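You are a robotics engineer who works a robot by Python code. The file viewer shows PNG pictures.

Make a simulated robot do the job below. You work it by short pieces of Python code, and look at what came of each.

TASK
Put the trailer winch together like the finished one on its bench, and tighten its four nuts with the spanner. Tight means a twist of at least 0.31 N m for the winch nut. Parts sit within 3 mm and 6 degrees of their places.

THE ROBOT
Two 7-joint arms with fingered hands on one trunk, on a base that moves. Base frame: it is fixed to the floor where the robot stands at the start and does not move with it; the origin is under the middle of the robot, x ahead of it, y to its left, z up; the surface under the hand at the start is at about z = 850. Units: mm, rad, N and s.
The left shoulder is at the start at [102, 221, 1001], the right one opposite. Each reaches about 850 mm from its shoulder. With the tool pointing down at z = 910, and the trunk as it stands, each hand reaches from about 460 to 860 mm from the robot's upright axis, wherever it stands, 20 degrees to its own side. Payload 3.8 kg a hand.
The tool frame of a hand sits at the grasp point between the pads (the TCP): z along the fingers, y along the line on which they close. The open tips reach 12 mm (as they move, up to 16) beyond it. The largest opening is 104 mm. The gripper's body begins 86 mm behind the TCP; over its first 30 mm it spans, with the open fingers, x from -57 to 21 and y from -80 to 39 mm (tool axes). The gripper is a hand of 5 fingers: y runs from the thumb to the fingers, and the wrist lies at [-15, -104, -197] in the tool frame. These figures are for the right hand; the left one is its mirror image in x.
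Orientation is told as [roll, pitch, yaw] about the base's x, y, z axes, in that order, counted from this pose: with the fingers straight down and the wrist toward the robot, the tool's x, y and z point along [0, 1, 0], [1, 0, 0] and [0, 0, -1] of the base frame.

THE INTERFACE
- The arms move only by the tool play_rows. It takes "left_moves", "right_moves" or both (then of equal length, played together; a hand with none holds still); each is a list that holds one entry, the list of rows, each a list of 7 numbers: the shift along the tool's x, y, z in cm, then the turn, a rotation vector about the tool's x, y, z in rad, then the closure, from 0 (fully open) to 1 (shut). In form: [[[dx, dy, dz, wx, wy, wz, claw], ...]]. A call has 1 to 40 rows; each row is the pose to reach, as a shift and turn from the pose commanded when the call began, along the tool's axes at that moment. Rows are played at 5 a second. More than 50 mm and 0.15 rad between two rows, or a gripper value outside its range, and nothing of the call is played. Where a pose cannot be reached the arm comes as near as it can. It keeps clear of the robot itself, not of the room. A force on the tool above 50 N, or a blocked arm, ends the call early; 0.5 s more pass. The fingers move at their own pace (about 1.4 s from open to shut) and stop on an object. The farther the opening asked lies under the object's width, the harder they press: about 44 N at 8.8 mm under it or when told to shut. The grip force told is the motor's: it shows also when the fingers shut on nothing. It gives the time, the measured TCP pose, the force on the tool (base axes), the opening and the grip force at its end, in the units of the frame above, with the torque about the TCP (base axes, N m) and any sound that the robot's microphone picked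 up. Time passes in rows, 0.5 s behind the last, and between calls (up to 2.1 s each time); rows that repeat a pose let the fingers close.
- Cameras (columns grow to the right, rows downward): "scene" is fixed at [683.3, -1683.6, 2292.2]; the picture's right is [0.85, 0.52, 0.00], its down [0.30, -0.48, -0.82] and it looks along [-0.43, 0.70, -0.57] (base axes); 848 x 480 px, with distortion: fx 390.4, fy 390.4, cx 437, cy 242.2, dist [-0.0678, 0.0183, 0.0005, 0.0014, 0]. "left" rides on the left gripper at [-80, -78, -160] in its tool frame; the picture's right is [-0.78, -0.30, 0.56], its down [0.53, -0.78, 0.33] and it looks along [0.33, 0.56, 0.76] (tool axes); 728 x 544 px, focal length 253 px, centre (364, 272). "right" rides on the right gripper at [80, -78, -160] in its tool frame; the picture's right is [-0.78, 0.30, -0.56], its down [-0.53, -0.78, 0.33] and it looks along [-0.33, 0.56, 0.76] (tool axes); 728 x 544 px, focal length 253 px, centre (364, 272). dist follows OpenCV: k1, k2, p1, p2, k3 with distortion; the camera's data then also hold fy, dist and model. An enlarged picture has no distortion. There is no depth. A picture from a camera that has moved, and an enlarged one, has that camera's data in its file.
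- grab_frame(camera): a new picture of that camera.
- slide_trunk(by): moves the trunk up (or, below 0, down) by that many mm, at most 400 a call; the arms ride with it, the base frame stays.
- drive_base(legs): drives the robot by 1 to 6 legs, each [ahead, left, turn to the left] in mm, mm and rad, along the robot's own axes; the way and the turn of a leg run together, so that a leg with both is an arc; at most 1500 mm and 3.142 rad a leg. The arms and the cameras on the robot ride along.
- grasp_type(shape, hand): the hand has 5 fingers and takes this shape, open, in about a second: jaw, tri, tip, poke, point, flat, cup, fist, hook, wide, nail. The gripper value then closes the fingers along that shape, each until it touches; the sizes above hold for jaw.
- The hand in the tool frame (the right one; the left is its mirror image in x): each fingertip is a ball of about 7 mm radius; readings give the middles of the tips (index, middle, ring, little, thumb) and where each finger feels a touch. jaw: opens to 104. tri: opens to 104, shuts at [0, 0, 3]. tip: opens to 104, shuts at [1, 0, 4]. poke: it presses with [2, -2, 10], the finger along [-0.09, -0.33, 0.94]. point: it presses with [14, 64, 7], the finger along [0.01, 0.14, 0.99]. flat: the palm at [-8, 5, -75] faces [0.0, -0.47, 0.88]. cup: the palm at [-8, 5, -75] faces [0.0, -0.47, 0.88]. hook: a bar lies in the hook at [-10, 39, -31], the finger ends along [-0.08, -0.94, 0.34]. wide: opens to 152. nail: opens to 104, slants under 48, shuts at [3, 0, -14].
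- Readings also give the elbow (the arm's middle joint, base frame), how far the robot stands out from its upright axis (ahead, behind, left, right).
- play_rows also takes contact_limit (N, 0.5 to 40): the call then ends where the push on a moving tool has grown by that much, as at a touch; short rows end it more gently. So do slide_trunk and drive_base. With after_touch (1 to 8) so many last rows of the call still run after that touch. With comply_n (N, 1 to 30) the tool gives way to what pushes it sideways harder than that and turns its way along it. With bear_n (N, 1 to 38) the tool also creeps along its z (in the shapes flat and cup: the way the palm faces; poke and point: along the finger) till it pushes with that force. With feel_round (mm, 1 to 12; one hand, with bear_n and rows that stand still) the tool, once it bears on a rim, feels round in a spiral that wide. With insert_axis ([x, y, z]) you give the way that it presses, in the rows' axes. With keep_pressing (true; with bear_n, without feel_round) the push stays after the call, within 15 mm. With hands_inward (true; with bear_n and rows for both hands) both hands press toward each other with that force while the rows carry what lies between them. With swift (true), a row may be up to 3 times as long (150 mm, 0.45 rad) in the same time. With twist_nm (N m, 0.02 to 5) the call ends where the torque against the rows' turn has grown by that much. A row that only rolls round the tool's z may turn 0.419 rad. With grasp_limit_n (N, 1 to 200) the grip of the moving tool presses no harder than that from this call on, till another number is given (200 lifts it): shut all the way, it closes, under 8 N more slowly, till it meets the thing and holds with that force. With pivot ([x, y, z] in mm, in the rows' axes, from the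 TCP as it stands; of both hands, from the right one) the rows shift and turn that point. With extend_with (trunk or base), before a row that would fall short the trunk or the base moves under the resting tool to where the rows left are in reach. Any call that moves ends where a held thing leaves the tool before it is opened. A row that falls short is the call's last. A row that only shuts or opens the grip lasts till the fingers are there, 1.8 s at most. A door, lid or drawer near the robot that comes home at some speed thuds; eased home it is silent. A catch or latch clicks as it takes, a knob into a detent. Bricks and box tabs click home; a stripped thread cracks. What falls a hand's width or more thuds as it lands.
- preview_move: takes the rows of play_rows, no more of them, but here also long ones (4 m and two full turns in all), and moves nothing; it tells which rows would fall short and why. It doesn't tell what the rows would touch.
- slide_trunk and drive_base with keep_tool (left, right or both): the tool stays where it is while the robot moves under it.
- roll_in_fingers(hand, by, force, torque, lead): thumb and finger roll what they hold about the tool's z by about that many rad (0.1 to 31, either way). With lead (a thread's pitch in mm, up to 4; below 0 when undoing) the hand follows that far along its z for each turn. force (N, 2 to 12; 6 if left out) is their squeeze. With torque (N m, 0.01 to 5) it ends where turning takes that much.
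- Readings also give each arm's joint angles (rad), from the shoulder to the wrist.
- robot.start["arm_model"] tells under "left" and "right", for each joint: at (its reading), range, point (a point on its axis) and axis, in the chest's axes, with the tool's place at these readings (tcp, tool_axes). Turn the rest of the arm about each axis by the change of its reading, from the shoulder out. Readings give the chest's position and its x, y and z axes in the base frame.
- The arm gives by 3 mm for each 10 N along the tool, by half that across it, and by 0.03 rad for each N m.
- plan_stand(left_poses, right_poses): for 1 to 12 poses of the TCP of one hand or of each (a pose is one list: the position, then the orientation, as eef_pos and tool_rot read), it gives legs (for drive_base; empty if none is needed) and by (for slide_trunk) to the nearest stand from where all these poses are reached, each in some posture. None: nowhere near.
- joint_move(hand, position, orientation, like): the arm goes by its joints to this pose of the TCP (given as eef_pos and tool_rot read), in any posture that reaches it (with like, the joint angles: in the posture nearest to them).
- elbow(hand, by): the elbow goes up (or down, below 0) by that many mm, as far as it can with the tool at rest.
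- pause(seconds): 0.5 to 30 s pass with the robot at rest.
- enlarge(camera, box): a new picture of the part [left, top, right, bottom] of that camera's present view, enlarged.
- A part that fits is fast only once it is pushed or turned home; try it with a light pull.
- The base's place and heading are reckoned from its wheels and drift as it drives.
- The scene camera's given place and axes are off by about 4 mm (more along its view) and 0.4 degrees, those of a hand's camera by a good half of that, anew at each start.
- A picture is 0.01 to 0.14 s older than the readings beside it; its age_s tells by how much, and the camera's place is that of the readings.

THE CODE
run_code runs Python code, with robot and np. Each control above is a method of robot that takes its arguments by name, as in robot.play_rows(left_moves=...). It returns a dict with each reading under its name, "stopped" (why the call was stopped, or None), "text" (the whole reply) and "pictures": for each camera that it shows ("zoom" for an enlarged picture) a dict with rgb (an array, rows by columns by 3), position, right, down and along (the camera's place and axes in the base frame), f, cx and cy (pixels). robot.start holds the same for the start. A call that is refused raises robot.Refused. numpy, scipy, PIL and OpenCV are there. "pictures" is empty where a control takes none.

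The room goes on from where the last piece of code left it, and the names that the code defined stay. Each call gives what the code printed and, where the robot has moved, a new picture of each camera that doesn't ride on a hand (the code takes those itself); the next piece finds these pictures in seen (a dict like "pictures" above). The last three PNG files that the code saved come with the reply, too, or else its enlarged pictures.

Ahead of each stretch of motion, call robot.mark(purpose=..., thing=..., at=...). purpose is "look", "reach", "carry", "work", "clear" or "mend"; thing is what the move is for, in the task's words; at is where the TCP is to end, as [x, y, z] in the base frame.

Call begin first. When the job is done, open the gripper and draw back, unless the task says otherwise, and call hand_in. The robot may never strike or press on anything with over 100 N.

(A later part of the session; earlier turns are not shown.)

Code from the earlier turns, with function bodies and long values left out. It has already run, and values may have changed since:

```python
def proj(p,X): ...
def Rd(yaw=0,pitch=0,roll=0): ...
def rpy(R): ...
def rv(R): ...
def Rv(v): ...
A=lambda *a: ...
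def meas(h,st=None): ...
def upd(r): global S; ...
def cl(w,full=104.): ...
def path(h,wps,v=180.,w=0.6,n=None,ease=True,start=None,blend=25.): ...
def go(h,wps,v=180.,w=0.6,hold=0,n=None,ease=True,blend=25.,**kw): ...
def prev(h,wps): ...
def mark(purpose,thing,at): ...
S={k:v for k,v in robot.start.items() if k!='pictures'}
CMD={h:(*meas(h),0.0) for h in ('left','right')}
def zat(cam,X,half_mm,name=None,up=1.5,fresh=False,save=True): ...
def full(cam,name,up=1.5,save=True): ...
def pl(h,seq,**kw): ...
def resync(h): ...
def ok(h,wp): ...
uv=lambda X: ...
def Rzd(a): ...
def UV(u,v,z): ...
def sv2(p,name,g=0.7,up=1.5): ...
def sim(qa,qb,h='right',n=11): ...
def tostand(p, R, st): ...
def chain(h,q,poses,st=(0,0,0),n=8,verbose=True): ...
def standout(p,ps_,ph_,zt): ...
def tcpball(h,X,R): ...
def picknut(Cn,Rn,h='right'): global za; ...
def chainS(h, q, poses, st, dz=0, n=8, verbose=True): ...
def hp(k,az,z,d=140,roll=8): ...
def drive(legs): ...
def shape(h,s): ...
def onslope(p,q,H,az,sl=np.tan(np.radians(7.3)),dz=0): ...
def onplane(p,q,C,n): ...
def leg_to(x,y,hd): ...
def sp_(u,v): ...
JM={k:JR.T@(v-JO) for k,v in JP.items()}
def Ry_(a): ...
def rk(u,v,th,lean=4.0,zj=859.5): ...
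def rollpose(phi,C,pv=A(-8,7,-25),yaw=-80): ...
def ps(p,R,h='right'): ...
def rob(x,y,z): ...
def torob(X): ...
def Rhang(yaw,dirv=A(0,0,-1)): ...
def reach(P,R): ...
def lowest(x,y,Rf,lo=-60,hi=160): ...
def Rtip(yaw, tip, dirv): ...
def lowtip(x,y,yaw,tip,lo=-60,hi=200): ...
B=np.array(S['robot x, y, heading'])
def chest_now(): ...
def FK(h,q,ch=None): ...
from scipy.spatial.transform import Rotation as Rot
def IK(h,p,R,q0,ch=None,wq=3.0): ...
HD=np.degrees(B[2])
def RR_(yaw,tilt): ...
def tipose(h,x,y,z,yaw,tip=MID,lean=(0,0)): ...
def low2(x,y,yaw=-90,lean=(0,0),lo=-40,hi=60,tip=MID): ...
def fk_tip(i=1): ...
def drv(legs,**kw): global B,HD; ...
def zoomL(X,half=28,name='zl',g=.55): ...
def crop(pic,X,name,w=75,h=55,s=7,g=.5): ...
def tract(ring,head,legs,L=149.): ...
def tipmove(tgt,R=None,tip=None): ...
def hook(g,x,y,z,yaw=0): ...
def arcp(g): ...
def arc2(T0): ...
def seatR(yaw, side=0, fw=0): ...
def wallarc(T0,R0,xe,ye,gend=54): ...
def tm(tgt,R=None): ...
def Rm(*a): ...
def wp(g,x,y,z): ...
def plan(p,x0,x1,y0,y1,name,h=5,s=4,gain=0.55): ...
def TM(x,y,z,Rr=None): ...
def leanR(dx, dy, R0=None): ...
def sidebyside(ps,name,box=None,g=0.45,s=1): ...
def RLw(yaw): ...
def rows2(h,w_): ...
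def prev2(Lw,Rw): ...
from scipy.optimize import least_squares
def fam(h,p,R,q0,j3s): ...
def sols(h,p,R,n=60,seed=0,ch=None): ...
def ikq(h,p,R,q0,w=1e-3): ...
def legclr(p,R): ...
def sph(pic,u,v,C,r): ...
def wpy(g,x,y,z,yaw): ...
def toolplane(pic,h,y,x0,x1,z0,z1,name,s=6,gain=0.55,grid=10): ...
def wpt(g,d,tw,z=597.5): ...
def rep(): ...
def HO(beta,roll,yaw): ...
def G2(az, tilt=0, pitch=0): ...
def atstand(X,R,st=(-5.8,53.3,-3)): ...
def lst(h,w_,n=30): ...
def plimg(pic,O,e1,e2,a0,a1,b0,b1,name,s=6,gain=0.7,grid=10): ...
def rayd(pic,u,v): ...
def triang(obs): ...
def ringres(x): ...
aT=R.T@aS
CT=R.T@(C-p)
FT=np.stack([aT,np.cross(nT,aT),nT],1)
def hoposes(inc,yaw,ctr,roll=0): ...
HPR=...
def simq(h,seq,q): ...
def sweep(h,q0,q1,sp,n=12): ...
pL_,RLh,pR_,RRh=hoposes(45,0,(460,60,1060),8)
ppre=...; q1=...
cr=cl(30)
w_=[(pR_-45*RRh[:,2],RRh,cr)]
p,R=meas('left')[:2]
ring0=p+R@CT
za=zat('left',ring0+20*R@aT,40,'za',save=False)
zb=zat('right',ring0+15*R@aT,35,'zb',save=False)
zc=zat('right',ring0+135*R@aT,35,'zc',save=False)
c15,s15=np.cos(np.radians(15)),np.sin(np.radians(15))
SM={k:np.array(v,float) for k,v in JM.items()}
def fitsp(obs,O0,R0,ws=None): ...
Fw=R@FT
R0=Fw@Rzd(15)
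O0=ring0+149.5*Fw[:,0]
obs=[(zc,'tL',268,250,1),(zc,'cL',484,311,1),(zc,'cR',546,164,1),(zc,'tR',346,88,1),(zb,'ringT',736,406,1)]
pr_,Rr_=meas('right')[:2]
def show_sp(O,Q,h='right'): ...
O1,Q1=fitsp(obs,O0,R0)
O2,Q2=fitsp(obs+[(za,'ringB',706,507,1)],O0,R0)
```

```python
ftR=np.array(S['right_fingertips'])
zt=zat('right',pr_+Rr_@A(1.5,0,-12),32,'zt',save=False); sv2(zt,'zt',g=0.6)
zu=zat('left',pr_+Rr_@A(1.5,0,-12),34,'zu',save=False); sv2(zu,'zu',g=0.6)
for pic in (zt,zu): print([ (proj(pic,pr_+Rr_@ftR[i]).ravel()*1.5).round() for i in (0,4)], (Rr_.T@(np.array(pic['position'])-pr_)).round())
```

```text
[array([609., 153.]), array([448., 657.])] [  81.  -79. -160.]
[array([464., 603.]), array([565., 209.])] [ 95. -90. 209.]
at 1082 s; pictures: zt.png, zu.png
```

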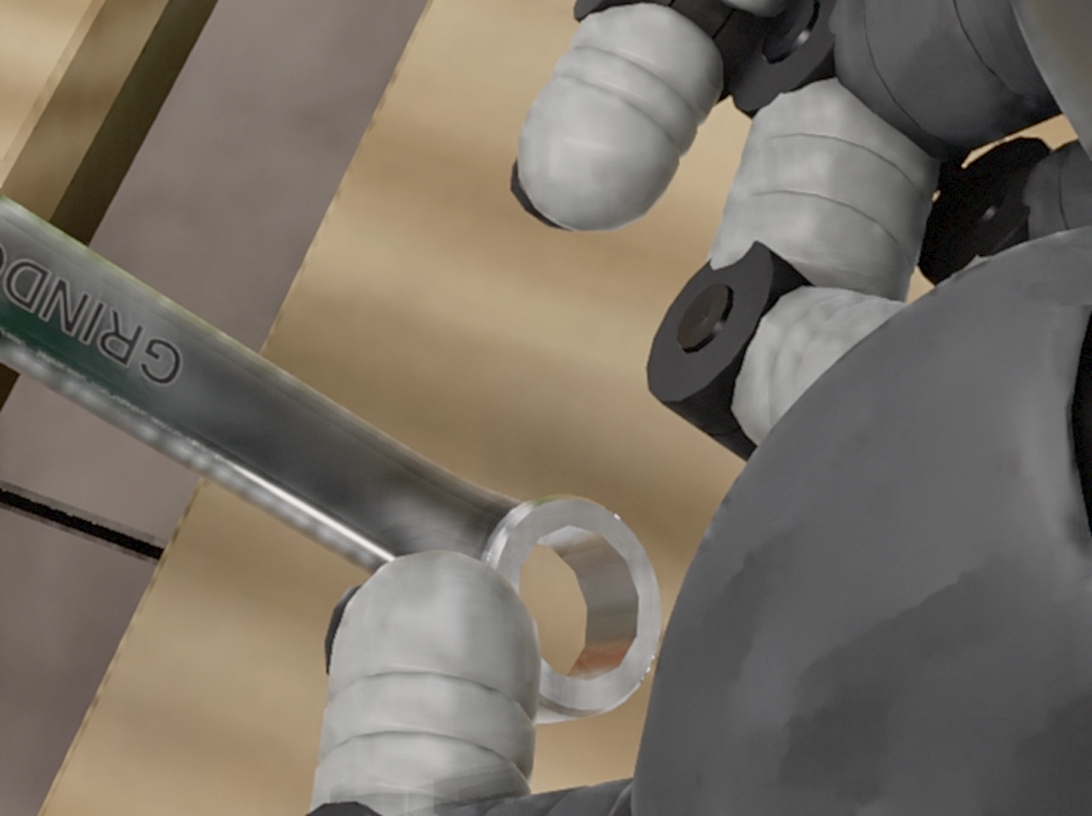

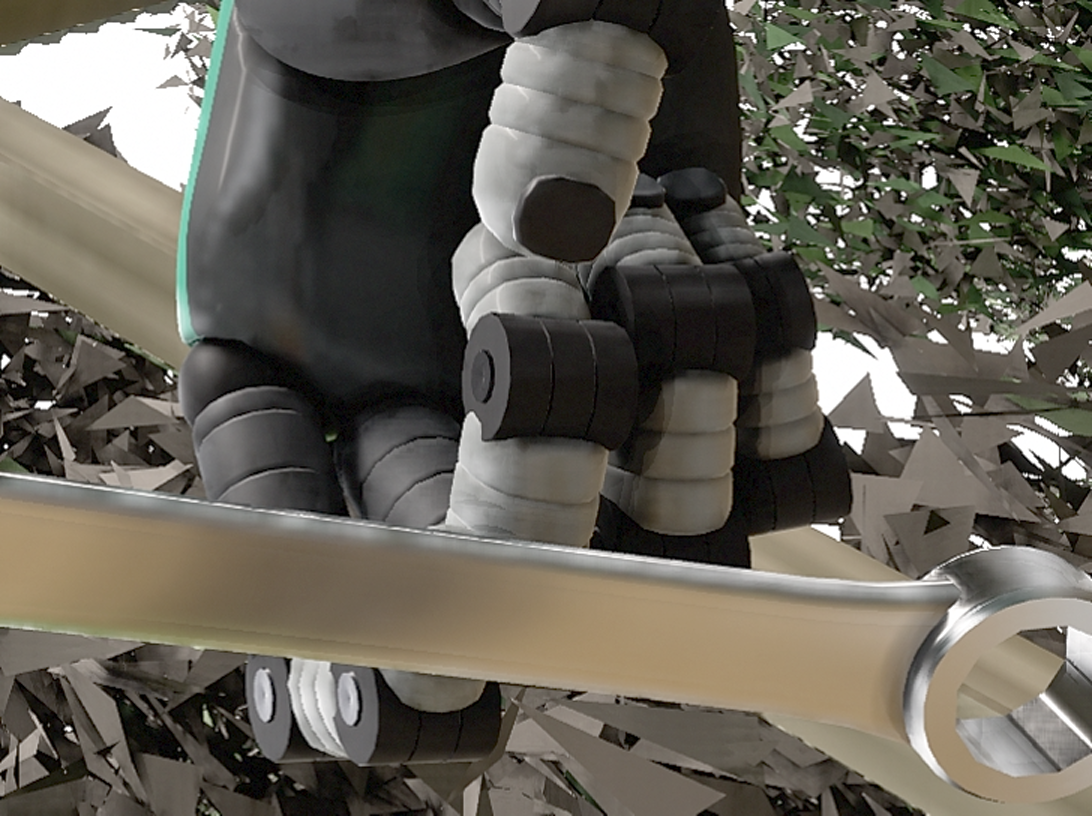

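```python
pc_,Rc_,_=CMD['right']
err=pr_-pc_; print('meas-cmd',(Rc_.T@err).round(1))
tg=pc_+Rc_@A(-6,2.5,41.4)
mark('reach','spanner',tg)
go('right',[(tg,Rc_,cl(24))],v=45,hold=1)
print(S['stopped'],S['right_fingertips'],S['right_gripper_width'],S['left_fingertips'],'right_touch' in S['text'])
pr_,Rr_=meas('right')[:2]
show_sp(O1,Q1)
zb=zat('right',O1+Q1@SM['ringT']+18*(Q1@A(c15,-s15,0)),33,'zb',save=False); sv2(zb,'zb',g=0.7)
zc=zat('right',O1,28,'zc',save=False); sv2(zc,'zc',g=0.8)
zu=zat('left',pr_+Rr_@A(-6,0,-12),34,'zu',save=False); sv2(zu,'zu',g=0.6)
for pic,k in ((zb,'ringT'),(zc,'cL'),(zc,'cR'),(zu,'ringB')): print(k,(proj(pic,O1+Q1@SM[k]).ravel()*1.5).round())
```

```text
meas-cmd [-0.6  0.9  0.2]
None [[3.0, 19.3, -13.4], [-9.1, -4.8, -47.4], [-25.6, -6.6, -55.0], [-37.0, -7.9, -60.8], [2.3, -20.3, -15.5]] 23.8 [[-7.9, -1.0, 1.4], [9.3, 8.9, 5.5], [24.5, -4.3, -66.1], [36.6, -5.5, -70.5], [1.8, -2.7, 1.0]] False
ring mid [-25.6   0.9 -13.1] jaw [123.9  -0.1 -15.7] a [ 1.    -0.006  0.001] n [ 0.001 -0.032 -0.999]
ringT [679. 485.]
cL [608. 567.]
cR [685. 394.]
ringB [736. 491.]
at 1084 s; pictures: scene, zb.png, zc.png, zu.png
```

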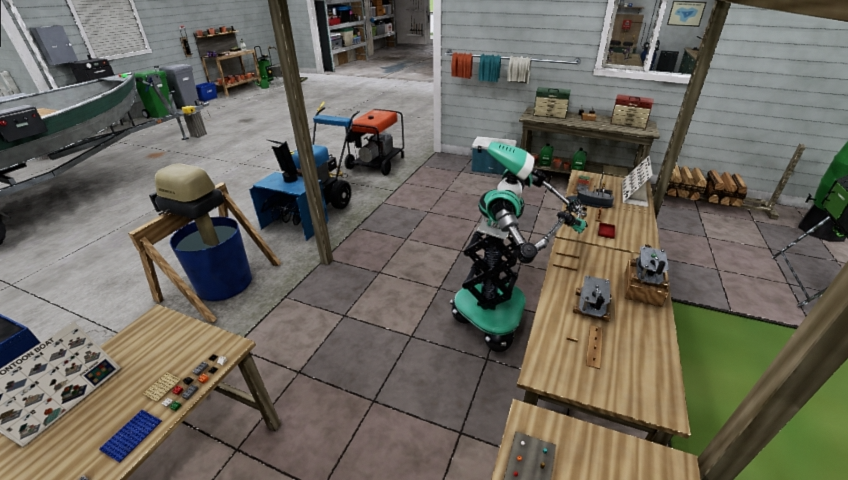

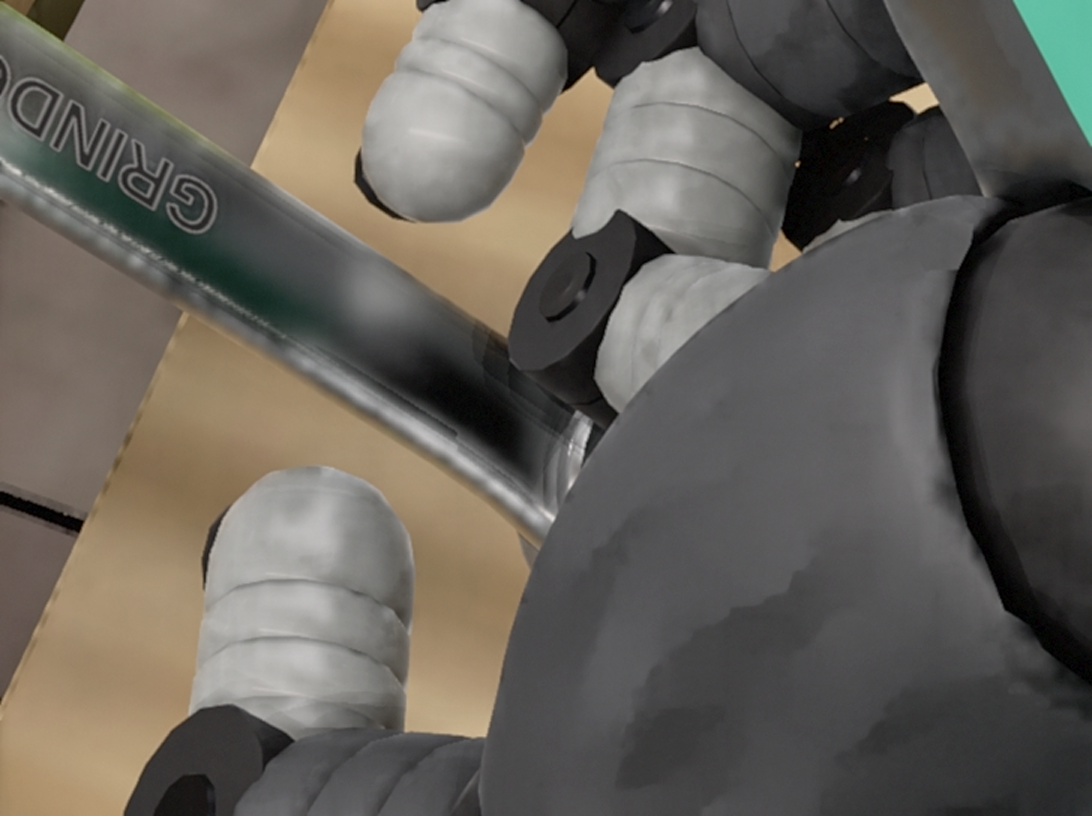

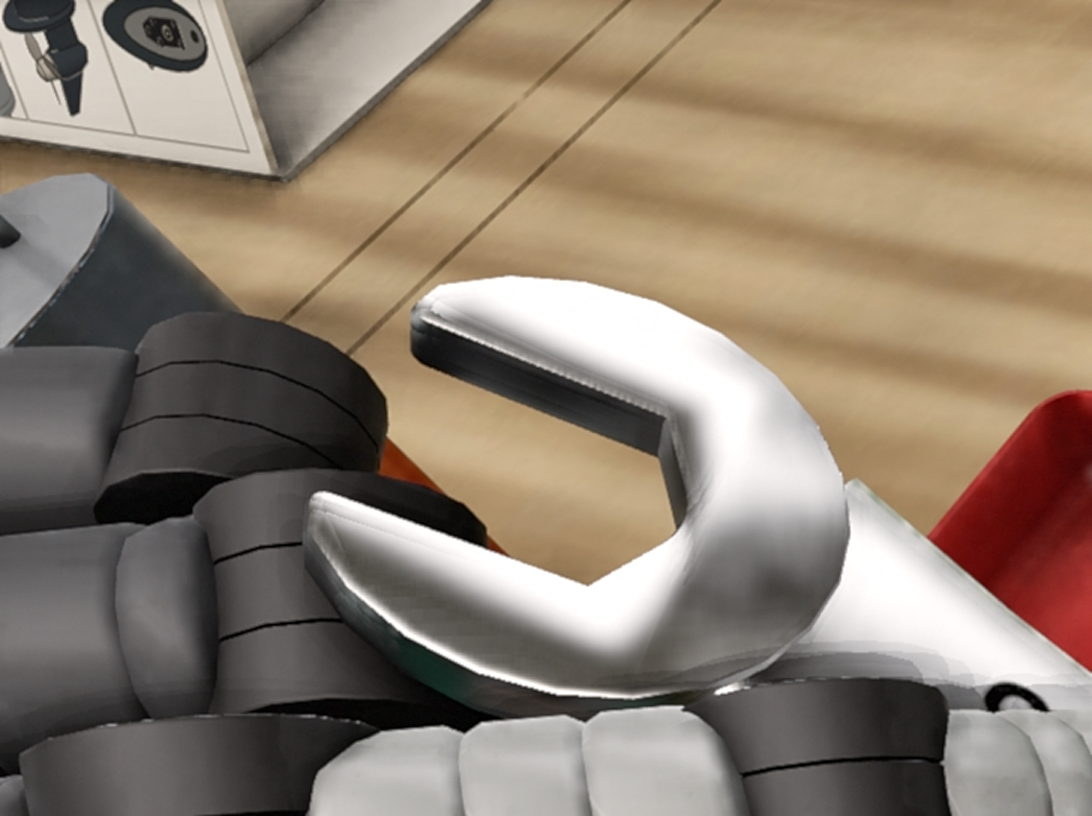

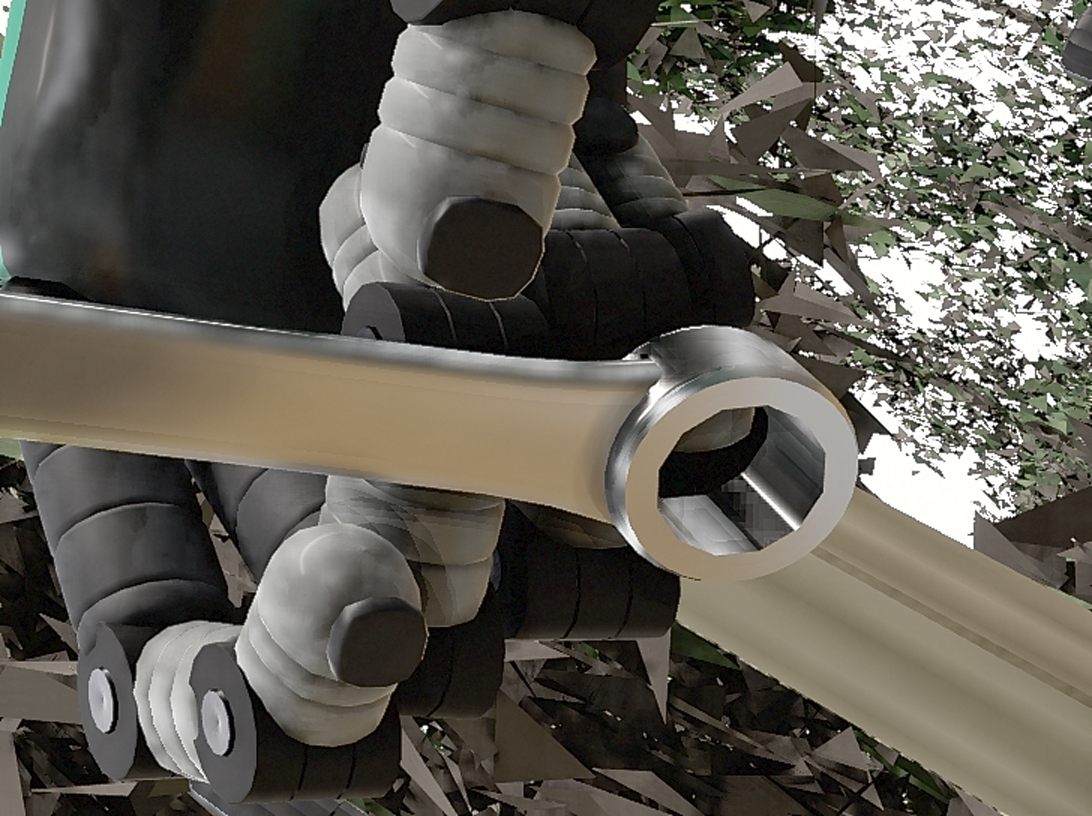

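```python
def edgeplane(pic,pts):
    ds=np.array([rayd(pic,u/1.5,v/1.5) for u,v in pts]); n_=np.linalg.svd(ds)[2][-1]; return n_
def midplane(pic,e1,e2):
    a=edgeplane(pic,e1); b=edgeplane(pic,e2); b=b if a@b>0 else -b; n_=(a+b)/np.linalg.norm(a+b); return n_,n_@np.array(pic['position'])
n1,d1=midplane(zb,[(300,200),(400,268),(460,310)],[(200,320),(300,378),(400,440)])
n2,d2=midplane(zu,[(300,330),(400,345),(480,355)],[(300,471),(400,484),(480,495)])
X=np.linalg.solve(np.array([n1,n2,Rr_[:,0]]),[d1,d2,Rr_[:,0]@pr_+2.6])
bi=triang([(zb,441/1.5,143/1.5),(zu,338/1.5,607/1.5)]); bt=triang([(zb,310/1.5,568/1.5),(zu,458/1.5,205/1.5)])
T=lambda x:(Rr_.T@(x-pr_)).round(1)
print('shank',T(X),'index',T(bi),'thumb',T(bt))
for pic in (zb,zu): print([(proj(pic,pr_+Rr_@np.array(S['right_fingertips'][i])).ravel()*1.5).round() for i in (0,4)])
```

```text
shank [  2.6  -0.3 -12.4] index [  4.1  19.3 -12.6] thumb [  3.4 -20.3 -14.1]
[array([452., 138.]), array([332., 570.])]
[array([354., 599.]), array([465., 199.])]
at 1084 s; pictures: none, as the robot has not moved
```

```python
pc_,Rc_,_=CMD['right']
mark('reach','spanner',pc_)
pl('right',[(pc_,Rc_,1.0)]*4,grasp_limit_n=7.5)
def repR():
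    print(S['stopped'],'w',S['right_gripper_width'],'F',S['right_gripper_force'],[S['right_fingertips'][i] for i in (0,4)],S['right_touch'] if 'right_touch' in S['text'] else 'no touch','heard' in S['text'],S['right_wrist_force'],S['right_wrist_torque'])
repR(); print(S['left_gripper_force'],S['left_fingertips'],S['left_wrist_force'])
pr_,Rr_=meas('right')[:2]
zb=zat('right',pr_+Rr_@A(0,0,-12),30,'zb',save=False); sv2(zb,'zb',g=0.7)
zu=zat('left',pr_+Rr_@A(-6,0,-12),34,'zu',save=False); sv2(zu,'zu',g=0.6)
```

```text
None w 7.6 F 7.5 [[3.7, 10.2, -14.4], [3.4, -12.5, -15.1]] [[4.7, 4.8, -14.3], None, None, None, [2.4, -7.8, -15.2]] False [0.6, 0.0, -0.6] [0.0, 0.04, 0.01]
20.2 [[-7.9, -1.0, 1.4], [9.3, 8.9, 5.5], [24.5, -4.3, -66.1], [36.6, -5.5, -70.5], [1.8, -2.7, 1.0]] [-1.0, -0.1, -0.6]
at 1086 s; pictures: scene, zb.png, zu.png
```

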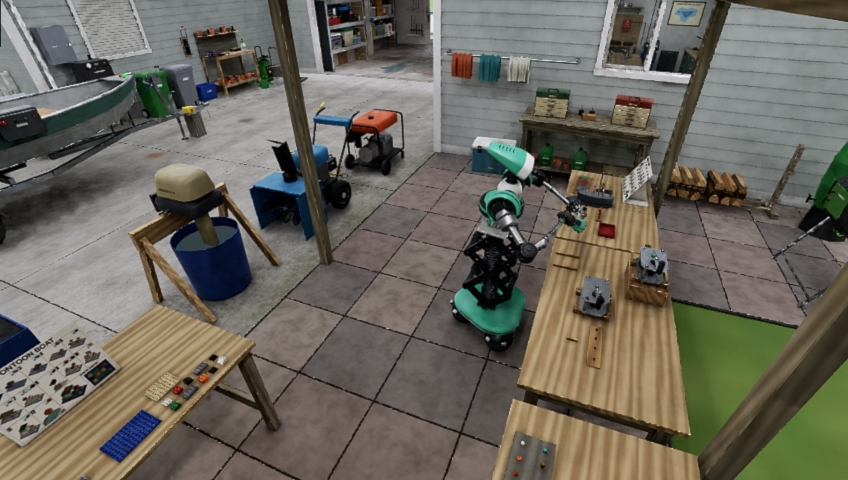

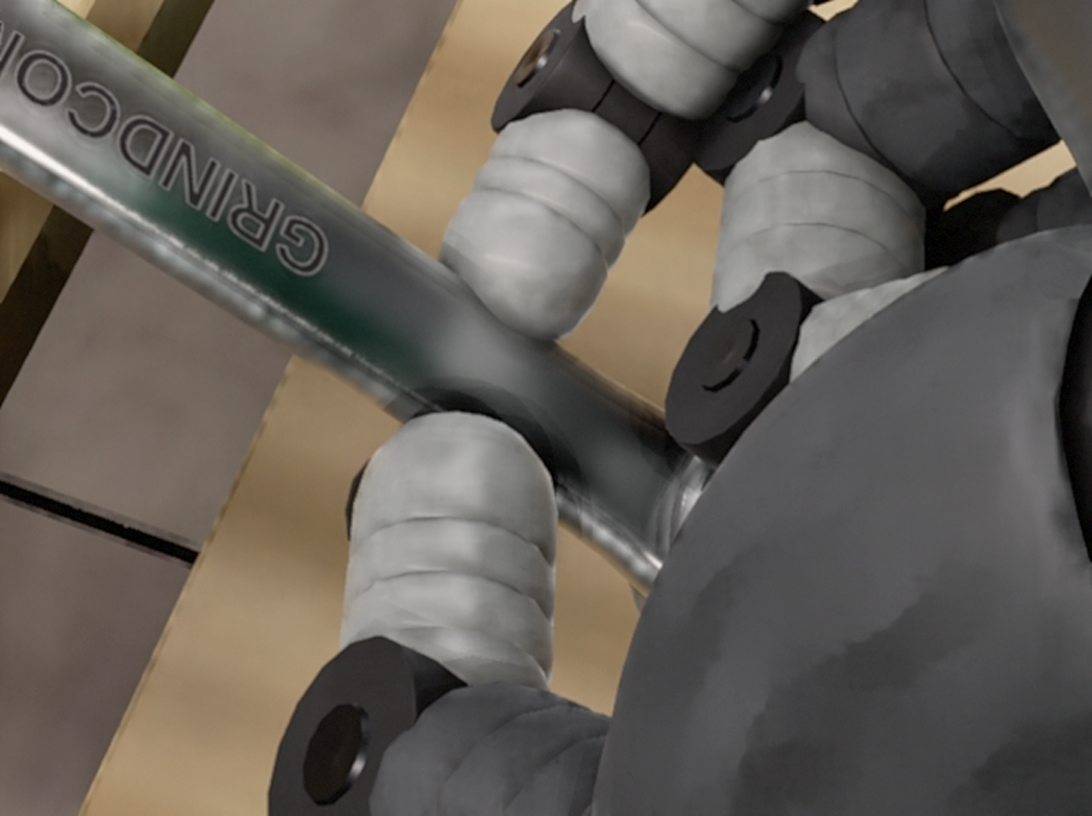

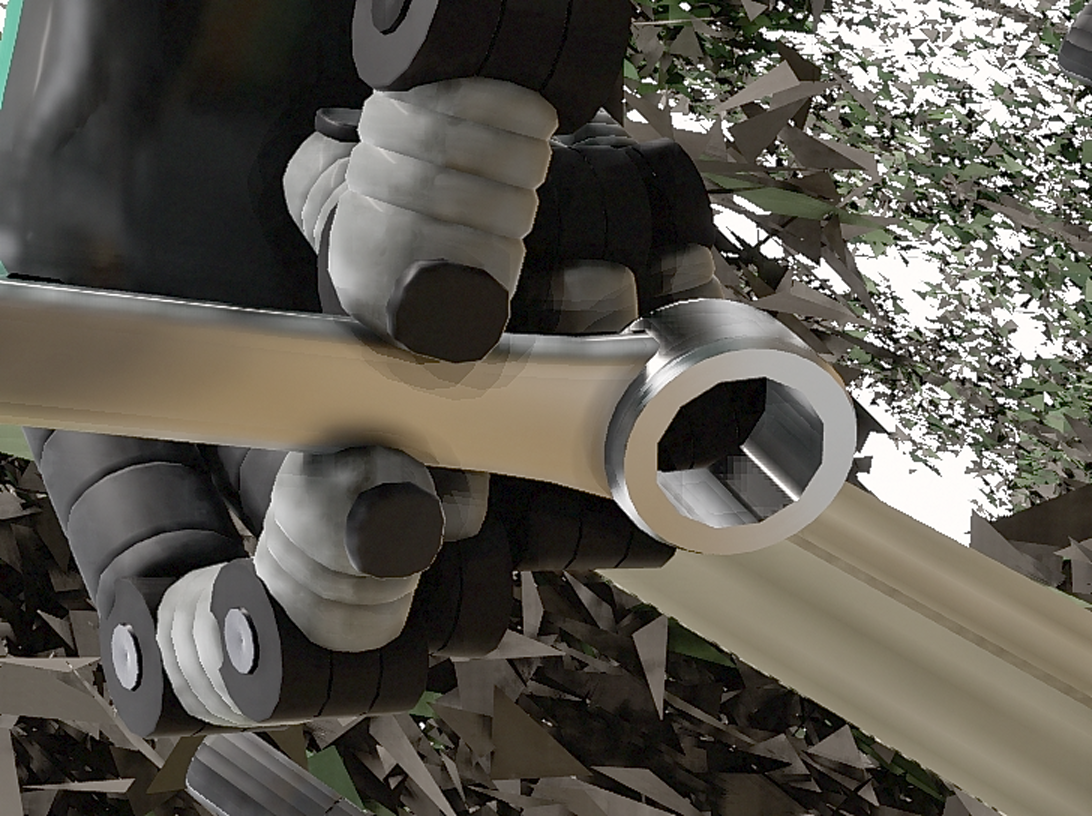

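```python
pl_,Rl_,_=CMD['left']
aW=Rr_[:,0]; nW=-Rr_[:,2]; wW=np.cross(nW,aW)
print('w robot',(Rzd(HD).T@wW).round(2))
c_o=cl(36)
mark('clear','spanner',pl_-7*nW+4*wW)
pl('left',[(pl_,Rl_,c_o),(pl_,Rl_,c_o),(pl_-2*nW+1*wW,Rl_,c_o),(pl_-5*nW+3*wW,Rl_,c_o),(pl_-7*nW+4*wW,Rl_,c_o),(pl_-7*nW+4*wW,Rl_,c_o)])
repR(); print(S['left_gripper_force'],S['left_fingertips'],S['left_touch'] if 'left_touch' in S['text'] else 'no left touch')
pr_,Rr_=meas('right')[:2]
zc=zat('right',pr_+Rr_@A(122,0,-12),28,'zc',save=False); sv2(zc,'zc',g=0.8)
zu=zat('left',pr_+Rr_@A(10,0,-12),45,'zu',save=False); sv2(zu,'zu',g=0.6)
pR=full('right','R')
```

```text
w robot [-0.99 -0.1   0.1 ]
None w 7.5 F 7.5 [[3.7, 10.2, -14.4], [3.4, -12.5, -15.1]] [[3.7, 4.5, -13.9], None, None, None, [3.2, -8.4, -15.0]] False [0.3, -0.4, -0.9] [0.0, 0.03, -0.01]
0.0 [[-8.3, 23.6, 2.9], [7.7, 25.7, 4.1], [24.9, -7.1, -55.0], [36.2, -8.5, -62.3], [0.4, -25.5, 2.2]] no left touch
at 1089 s; pictures: scene, zc.png, zu.png, R.png
```

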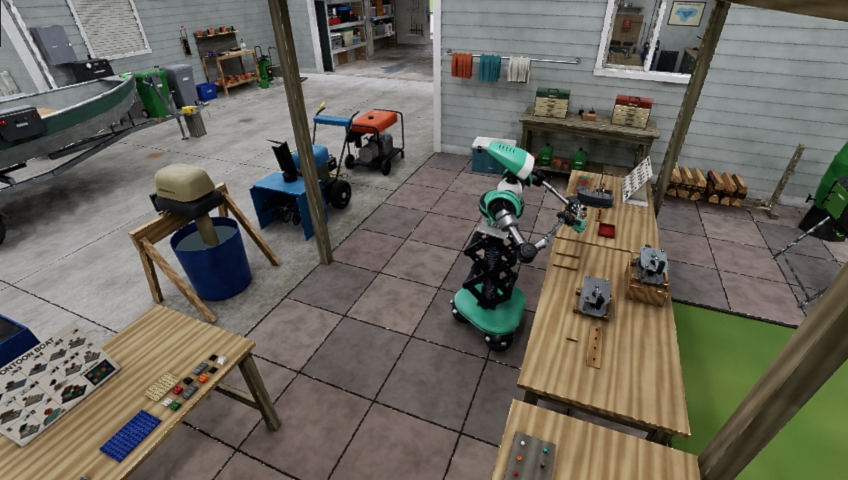

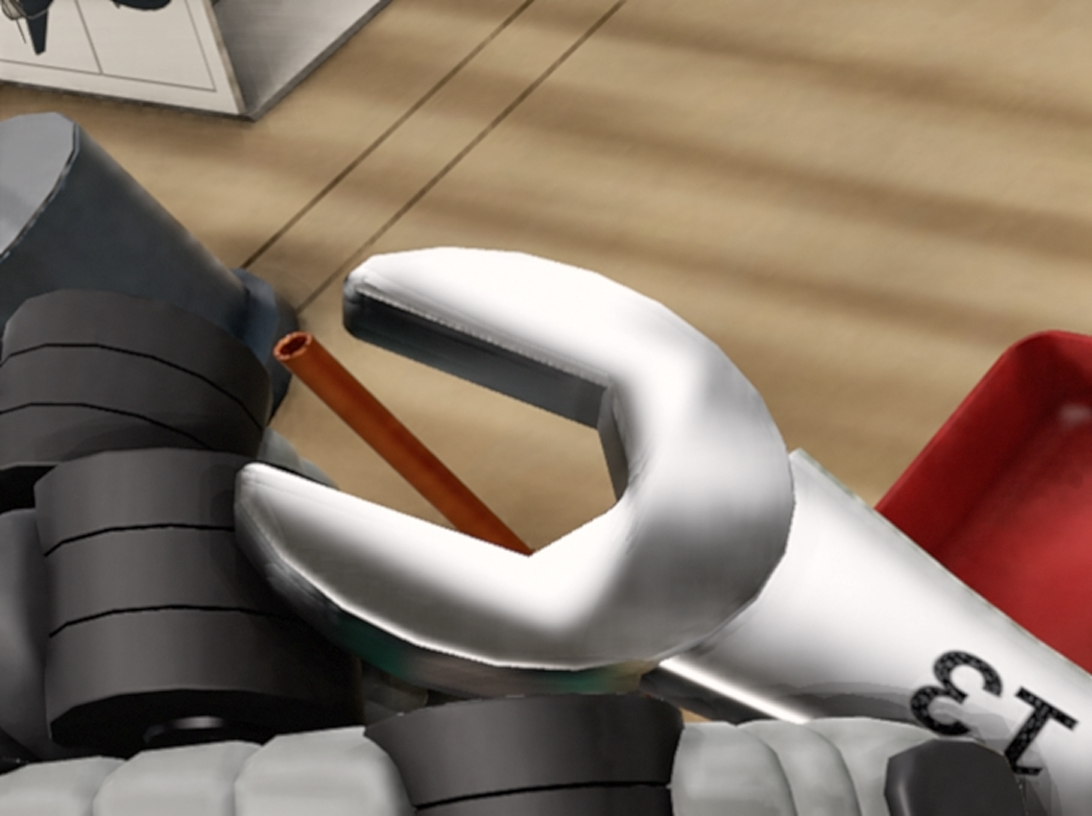

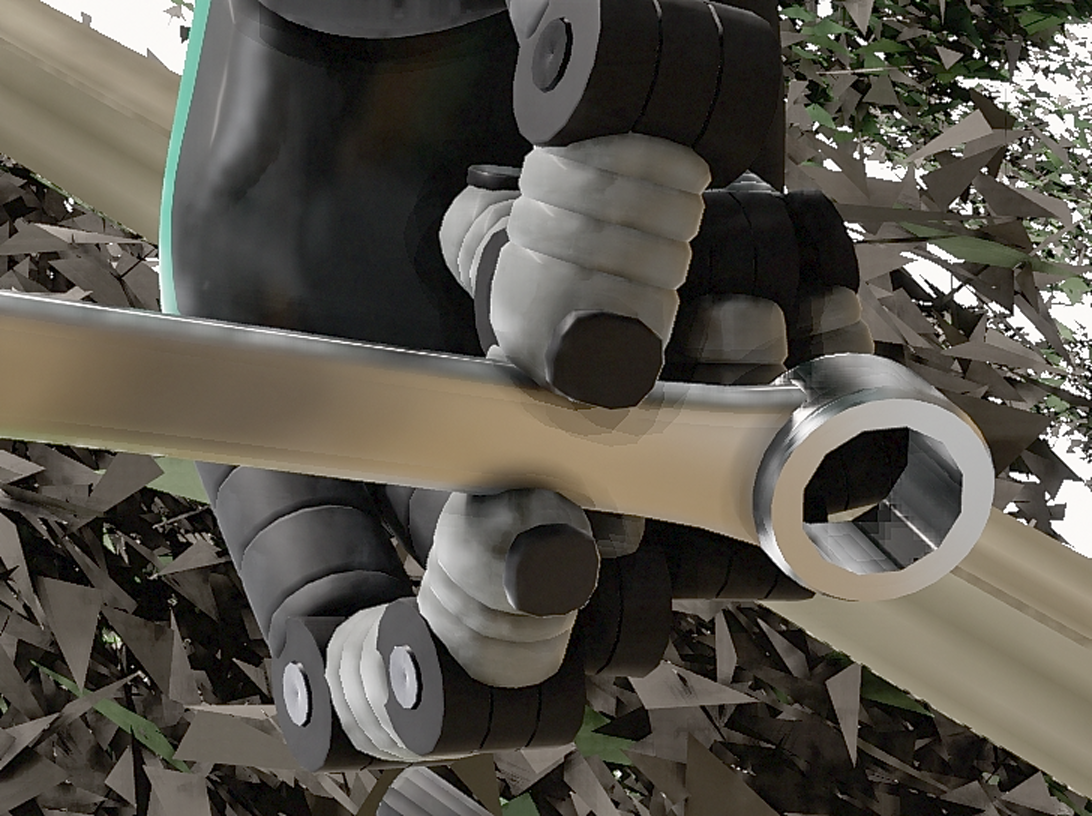

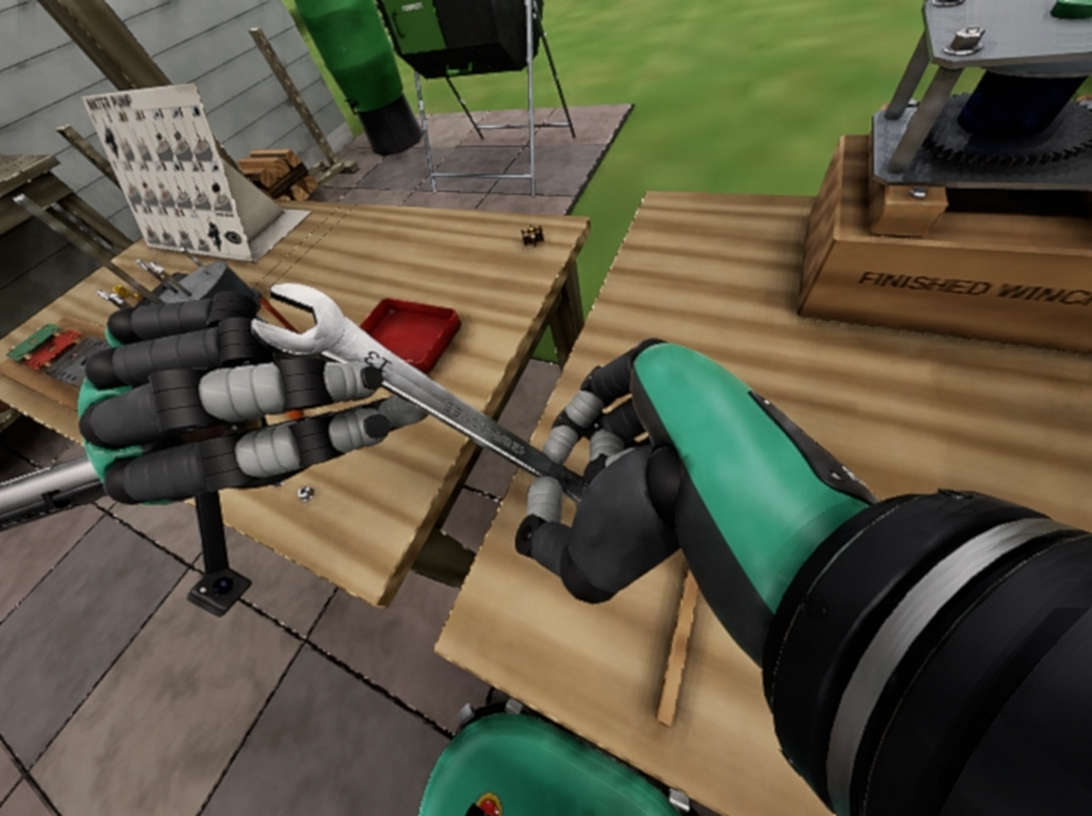

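```python
rgR=np.array(robot.start['arm_model']['right']['range'])
def atst(X,R,st,dz):
    Q=Rzd(HD)@Rzd(st[2]).T
    return (A(B[0],B[1],-dz)+Q@(np.array(X,float)-A(st[0],st[1],0)),Q@R)
def best(h,p,R,q0,qn):
    rg=np.array(robot.start['arm_model'][h]['range'])
    def f(q):
        a,b,_=FK(h,q); return np.r_[(a-p)/100,rv(b.T@R),3e-3*(q-qn)]
    s=least_squares(f,np.clip(q0,rg[:,0]+1e-3,rg[:,1]-1e-3),bounds=(rg[:,0],rg[:,1]),max_nfev=40)
    return s.x,np.abs(s.fun[:6]).max()
qn=A(0.8,0.7,-0.7,1.6,0.3,-1.2,1.3)
def nutpose(N,haz,z):
    a=np.radians(haz); return (A(N[0]+120*np.cos(a),N[1]+120*np.sin(a),z),G2(haz-180,90))
NC,NB,NA,NW=(577.1,-75.4),(540.8,96.4),(635.5,112.9),(611.7,-29.5)
jobs={'r0':(UV(380,-102,872),G2(10,90)),'r1':(UV(497,-102,872),G2(10,90)),'r2':(UV(497,-125,872),G2(38,90)),'r3':(UV(380,-125,872),G2(38,90)),
      'C200':nutpose(NC,200,953),'C150':nutpose(NC,150,953),'B190':nutpose(NB,190,953),'B130':nutpose(NB,130,953),'W':nutpose(NW,180,985),'A140':nutpose(NA,140,953),'A110':nutpose(NA,110,953)}
for (u_,v_,hd_,dz) in ((0,100,-25,100),(0,200,-35,100),(40,250,-45,100),(60,300,-55,100)):
    st=tuple(UV(u_,v_,0)[:2])+(hd_,); print('stand',u_,v_,hd_,dz)
    for k,(X,R_) in jobs.items():
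        p_,Q_=atst(X,R_,st,dz); q,e=best('right',p_,Q_,qn,qn); print('  ',k,q.round(2),'' if e<0.004 else 'FAIL %.3f'%e,torob(p_).round()[:2])
```

```text
stand 0 100 -25 100
   r0 [ 0.78 -0.07 -1.24  1.36  0.05 -2.    2.04]  [427.  52.]
   r1 [ 1.19 -0.4  -1.57  0.62  0.58 -1.57  2.09] FAIL 0.050 [523. 120.]
   r2 [ 0.92 -0.21 -1.15  0.98  0.01 -1.51  1.53]  [536. 101.]
   r3 [ 0.7   0.14 -1.21  1.62 -0.04 -1.76  1.59]  [440.  34.]
   C200 [ 1.04  0.06 -1.18  1.38  0.23 -1.9   1.75]  [527.   9.]
   C150 [ 1.39 -0.4  -1.57  0.64  1.04 -1.91  2.67] FAIL 0.095 [493. 104.]
   B190 [ 1.25 -0.4  -1.57  1.05  0.7  -1.99  2.33] FAIL 0.004 [408. 165.]
   B130 [ 1.32 -0.4  -1.48  0.88  1.31 -1.57  3.  ] FAIL 0.609 [398. 285.]
   W [ 1.31 -0.36 -1.34  0.8   0.54 -1.96  2.14]  [515.  99.]
   A140 [ 1.35 -0.4  -1.55  0.86  1.17 -1.32  3.  ] FAIL 0.801 [470. 320.]
   A110 [ 1.37 -0.4  -1.61  0.65  1.69 -0.98  3.  ] FAIL 1.016 [501. 374.]
stand 0 200 -35 100
   r0 [ 0.86 -0.08 -1.22  1.24  0.05 -1.81  1.84]  [482.  55.]
   r1 [ 1.21 -0.4  -1.57  0.55  0.54 -1.35  1.92] FAIL 0.121 [565. 138.]
   r2 [ 1.02 -0.34 -1.09  0.66  0.04 -1.24  1.34]  [581. 122.]
   r3 [ 0.77  0.12 -1.15  1.48  0.02 -1.55  1.38]  [499.  39.]
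   C200 [ 1.16 -0.03 -1.21  1.09  0.3  -1.64  1.57]  [589.  30.]
   C150 [ 1.4  -0.4  -1.57  0.6   0.93 -1.74  2.46] FAIL 0.147 [538. 117.]
   B190 [ 1.11 -0.38 -1.38  1.04  0.34 -1.94  2.  ]  [444. 163.]
   B130 [ 1.33 -0.4  -1.51  0.93  1.19 -1.58  3.  ] FAIL 0.599 [413. 279.]
   W [ 1.45 -0.4  -1.57  0.62  0.79 -1.68  1.99] FAIL 0.039 [561. 116.]
   A140 [ 1.35 -0.4  -1.57  0.88  1.06 -1.3   2.9 ] FAIL 0.781 [478. 326.]
   A110 [ 1.32 -0.4  -1.54  0.72  1.42 -1.    3.  ] FAIL 1.074 [499. 384.]
stand 40 250 -45 100
   r0 [ 0.81 -0.1  -1.17  1.25 -0.04 -1.73  1.67]  [483.  77.]
   r1 [ 1.18 -0.4  -1.57  0.62  0.48 -1.29  1.84] FAIL 0.131 [550. 172.]
   r2 [ 1.02 -0.39 -1.1   0.62  0.05 -1.15  1.21]  [569. 159.]
   r3 [ 0.8   0.1  -1.17  1.45  0.06 -1.44  1.26]  [502.  63.]
   C200 [ 1.2  -0.09 -1.27  1.01  0.35 -1.52  1.47]  [593.  70.]
   C150 [ 1.39 -0.4  -1.57  0.69  0.86 -1.71  2.38] FAIL 0.147 [527. 148.]
   B190 [ 1.2  -0.33 -1.52  1.16  0.5  -1.88  2.  ]  [427. 176.]
   B130 [ 1.3  -0.4  -1.53  1.05  1.12 -1.63  3.  ] FAIL 0.571 [377. 285.]
   W [ 1.44 -0.4  -1.57  0.71  0.75 -1.62  1.91] FAIL 0.055 [550. 151.]
   A140 [ 1.31 -0.4  -1.57  1.    0.97 -1.33  2.84] FAIL 0.745 [432. 343.]
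   A110 [ 1.28 -0.4  -1.52  0.86  1.29 -1.05  3.  ] FAIL 1.072 [443. 404.]
stand 60 300 -55 100
   r0 [ 0.87 -0.2  -1.2   1.09 -0.01 -1.58  1.56]  [500. 120.]
   r1 [ 1.16 -0.4  -1.57  0.66  0.42 -1.12  1.76] FAIL 0.228 [549. 226.]
   r2 [ 1.19 -0.4  -1.57  0.56  0.5  -0.89  1.27] FAIL 0.084 [570. 216.]
   r3 [ 0.86 -0.01 -1.18  1.27  0.12 -1.29  1.11]  [520. 110.]
   C200 [ 1.3  -0.32 -1.35  0.64  0.46 -1.29  1.33]  [608. 132.]
   C150 [ 1.37 -0.4  -1.57  0.76  0.79 -1.56  2.29] FAIL 0.223 [531. 198.]
   B190 [ 1.11 -0.4  -1.44  1.1   0.32 -1.8   1.79]  [427. 208.]
   B130 [ 1.29 -0.4  -1.57  1.14  1.04 -1.58  2.96] FAIL 0.608 [358. 307.]
   W [ 1.42 -0.4  -1.57  0.77  0.7  -1.45  1.83] FAIL 0.154 [553. 205.]
   A140 [ 1.24 -0.4  -1.57  1.08  0.83 -1.28  2.73] FAIL 0.760 [403. 373.]
   A110 [ 1.21 -0.4  -1.53  0.97  1.13 -1.02  3.  ] FAIL 1.139 [403. 435.]
at 1089 s; pictures: none, as the robot has not moved
```

```python
jobs.update({'C250':nutpose(NC,250,953),'C195':nutpose(NC,195,953),'B250':nutpose(NB,250,953),'B195':nutpose(NB,195,953),'W245':nutpose(NW,245,985),'W195':nutpose(NW,195,985),'A180':nutpose(NA,180,953),'A125':nutpose(NA,125,953)})
def margin(q): return np.min(np.minimum(q-rgR[:,0],rgR[:,1]-q))
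def evalst(keys,u_,v_,hd_,dz):
    st=tuple(UV(u_,v_,0)[:2])+(hd_,); m=9; qs=[]; q=qn
    for k in keys:
        p_,Q_=atst(*jobs[k],st,dz); q,e=best('right',p_,Q_,q,qn); qs.append(q); m=min(m,margin(q) if e<0.004 else -e)
        if m<0: break
    return m,qs
import time; t0=time.time()
for keys in (('r0','r1','r2','r3'),('C250','C195','W245','W195'),('B250','B195'),('A180','A125')):
    res=[]
    for u_ in (0,50):
        for v_ in ((100,200,300) if keys[0][0] in 'rC' else (250,350,450,550)):
            for hd_ in (-10,10,25):
                for dz in (60,180):
                    m,qs=evalst(keys,u_,v_,hd_,dz); res.append((round(m,2),u_,v_,hd_,dz,qs))
    res.sort(key=lambda t:-t[0]); print(keys,round(time.time()-t0))
    for r_ in res[:4]: print('  ',r_[:5])
    print(np.round(res[0][5],2))
```

```text
('r0', 'r1', 'r2', 'r3') 25
   (np.float64(0.37), 0, 300, 10, 180)
   (np.float64(0.37), 0, 300, 25, 180)
   (np.float64(0.37), 50, 300, 10, 180)
   (np.float64(0.35), 0, 300, -10, 180)
[[ 0.36  0.99 -0.83  1.75  0.37 -1.64  2.26]
 [ 0.63  0.67 -0.8   1.26  0.26 -1.59  2.  ]
 [ 0.46  0.83 -0.71  1.44  0.23 -1.28  1.63]
 [ 0.14  1.15 -0.71  1.85  0.24 -1.28  1.93]]
('C250', 'C195', 'W245', 'W195') 47
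   (np.float64(0.56), 0, 300, 25, 180)
   (np.float64(0.5), 50, 300, 25, 180)
   (np.float64(0.33), 0, 300, -10, 180)
   (np.float64(0.3), 50, 200, 25, 180)
[[ 0.18  1.76 -1.01  1.48  0.75 -0.24  1.55]
 [ 0.52  1.65 -1.13  1.86  0.82 -1.25  2.34]
 [ 0.58  1.72 -1.16  1.6   0.85 -0.55  1.41]
 [ 0.52  1.54 -0.93  1.84  0.83 -1.45  2.25]]
('B250', 'B195') 61
   (np.float64(0.71), 50, 550, 10, 180)
   (np.float64(0.65), 50, 550, 25, 180)
   (np.float64(0.6), 0, 550, 10, 180)
   (np.float64(0.59), 0, 450, 25, 180)
[[-0.03  1.3  -0.18  1.25  1.12 -0.58  0.43]
 [ 0.27  1.43 -0.69  1.74  0.67 -1.3   2.02]]
('A180', 'A125') 73
   (np.float64(0.04), 50, 550, 25, 180)
   (np.float64(0.0), 0, 350, 25, 60)
   (np.float64(0.0), 0, 450, 25, 60)
   (np.float64(0.0), 0, 550, 25, 60)
[[ 0.43  1.47 -0.86  1.52  0.91 -1.39  2.25]
 [ 0.9   0.77 -0.57  0.68  0.64 -1.96  2.63]]
at 1089 s; pictures: none, as the robot has not moved
```

```python
pl_,Rl_,_=CMD['left']
w1=(pl_+32*wW-6*nW,Rl_,c_o)
w2=(pl_+55*wW+Rzd(HD)@A(0,70,-10),Rl_,c_o)
RLn=Rzd(HD)@Rd(-25,0,0)
w3=(rob(390,260,1060),Rot.from_matrix([Rl_,RLn]).mean().as_matrix(),c_o)
w4=(rob(380,250,1010),RLn,c_o)
print(np.degrees(np.linalg.norm(rv(Rl_.T@RLn))),(Rzd(HD).T@w3[1]).round(2))
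Ls1=path('left',[w1,w2],v=110,blend=8)
print(prev('left',[w1,w2,w3,w4]).split('\n')[0])
mark('clear','spanner',w2[0])
pl('left',Ls1)
repR(); print('left_touch' in S['text'])
pR=full('right','R')
Rw=[(UV(410,230,1010),G2(80,90),1.0)]
Ls=path('left',[w3,w4],v=200,w=0.65); Rs=path('right',Rw,n=len(Ls)); print(len(Ls))
print(robot.preview_move(left_moves=rows2('left',Ls),right_moves=rows2('right',Rs))['text'].split('\n')[0])
HPL=HPR*A(-1,1,1)
print('left zmin',min((a+HPL@b.T)[:,2].min() for a,b,c in Ls), 'left vmax',max(uv(x)[1] for a,b,c in Ls for x in a+HPL@b.T))
```

```text
105.77042909367334 [[ 0.74  0.38  0.55]
 [ 0.65 -0.61 -0.45]
 [ 0.16  0.7  -0.7 ]]
every row is in reach
None w 7.2 F 7.8 [[3.1, 10.3, -12.8], [3.4, -12.5, -15.1]] [[2.9, 4.3, -13.3], None, None, None, [2.9, -8.1, -15.1]] False [0.1, -0.1, 0.0] [-0.03, -0.01, 0.04]
False
17
every row is in reach
left zmin 971.8624798338515 left vmax 804.8655805547963
at 1091 s; pictures: scene, R.png
```

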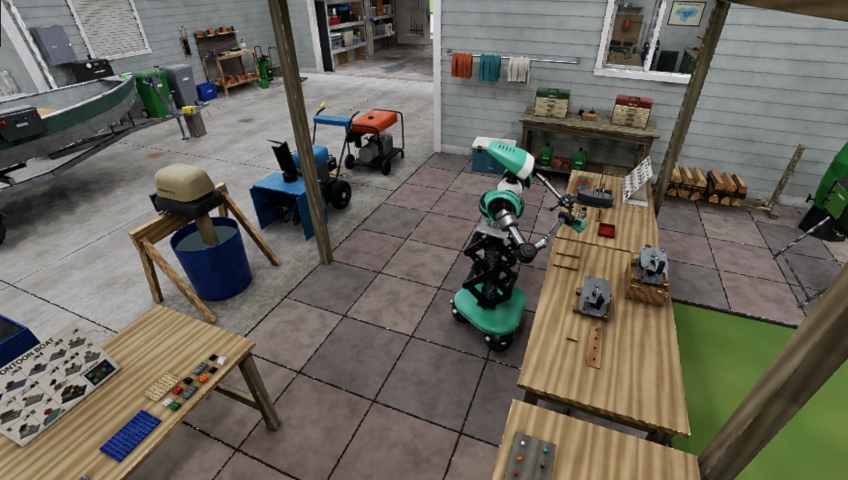

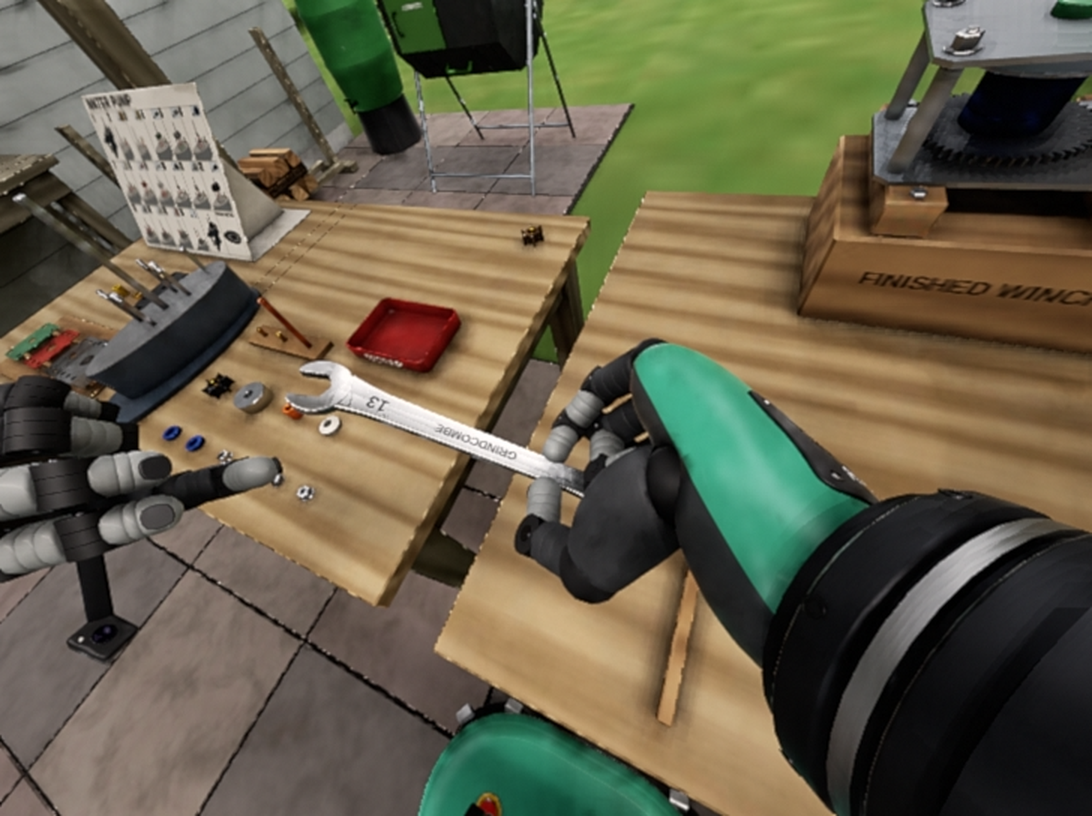

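```python
pr_,Rr_=meas('right')[:2]
d=rayd(pR,325/1.5,388/1.5); o=np.array(pR['position']); pin=pr_+Rr_@A(3.3,-1.1,-14)
b=d@(o-pin); cc=(o-pin)@(o-pin)-120.5**2
for sg in (1,-1): print((Rr_.T@(o+d*(-b+sg*np.sqrt(max(b*b-cc,0)))-pr_)).round(1))
Hd=o+d*(-b+np.sqrt(max(b*b-cc,0)))
zc=zat('right',Hd,26,'zc',save=False); sv2(zc,'zc',g=0.9)
zb=zat('right',pin,30,'zb',save=False); sv2(zb,'zb',g=0.8)
zu=zat('left',pin+30*Rr_[:,0],70,'zu',save=False); sv2(zu,'zu',g=0.6)
```

```text
[109.4   0.7  43.2]
[ 92.7 -48.  -79.7]
at 1091 s; pictures: zc.png, zb.png, zu.png
```

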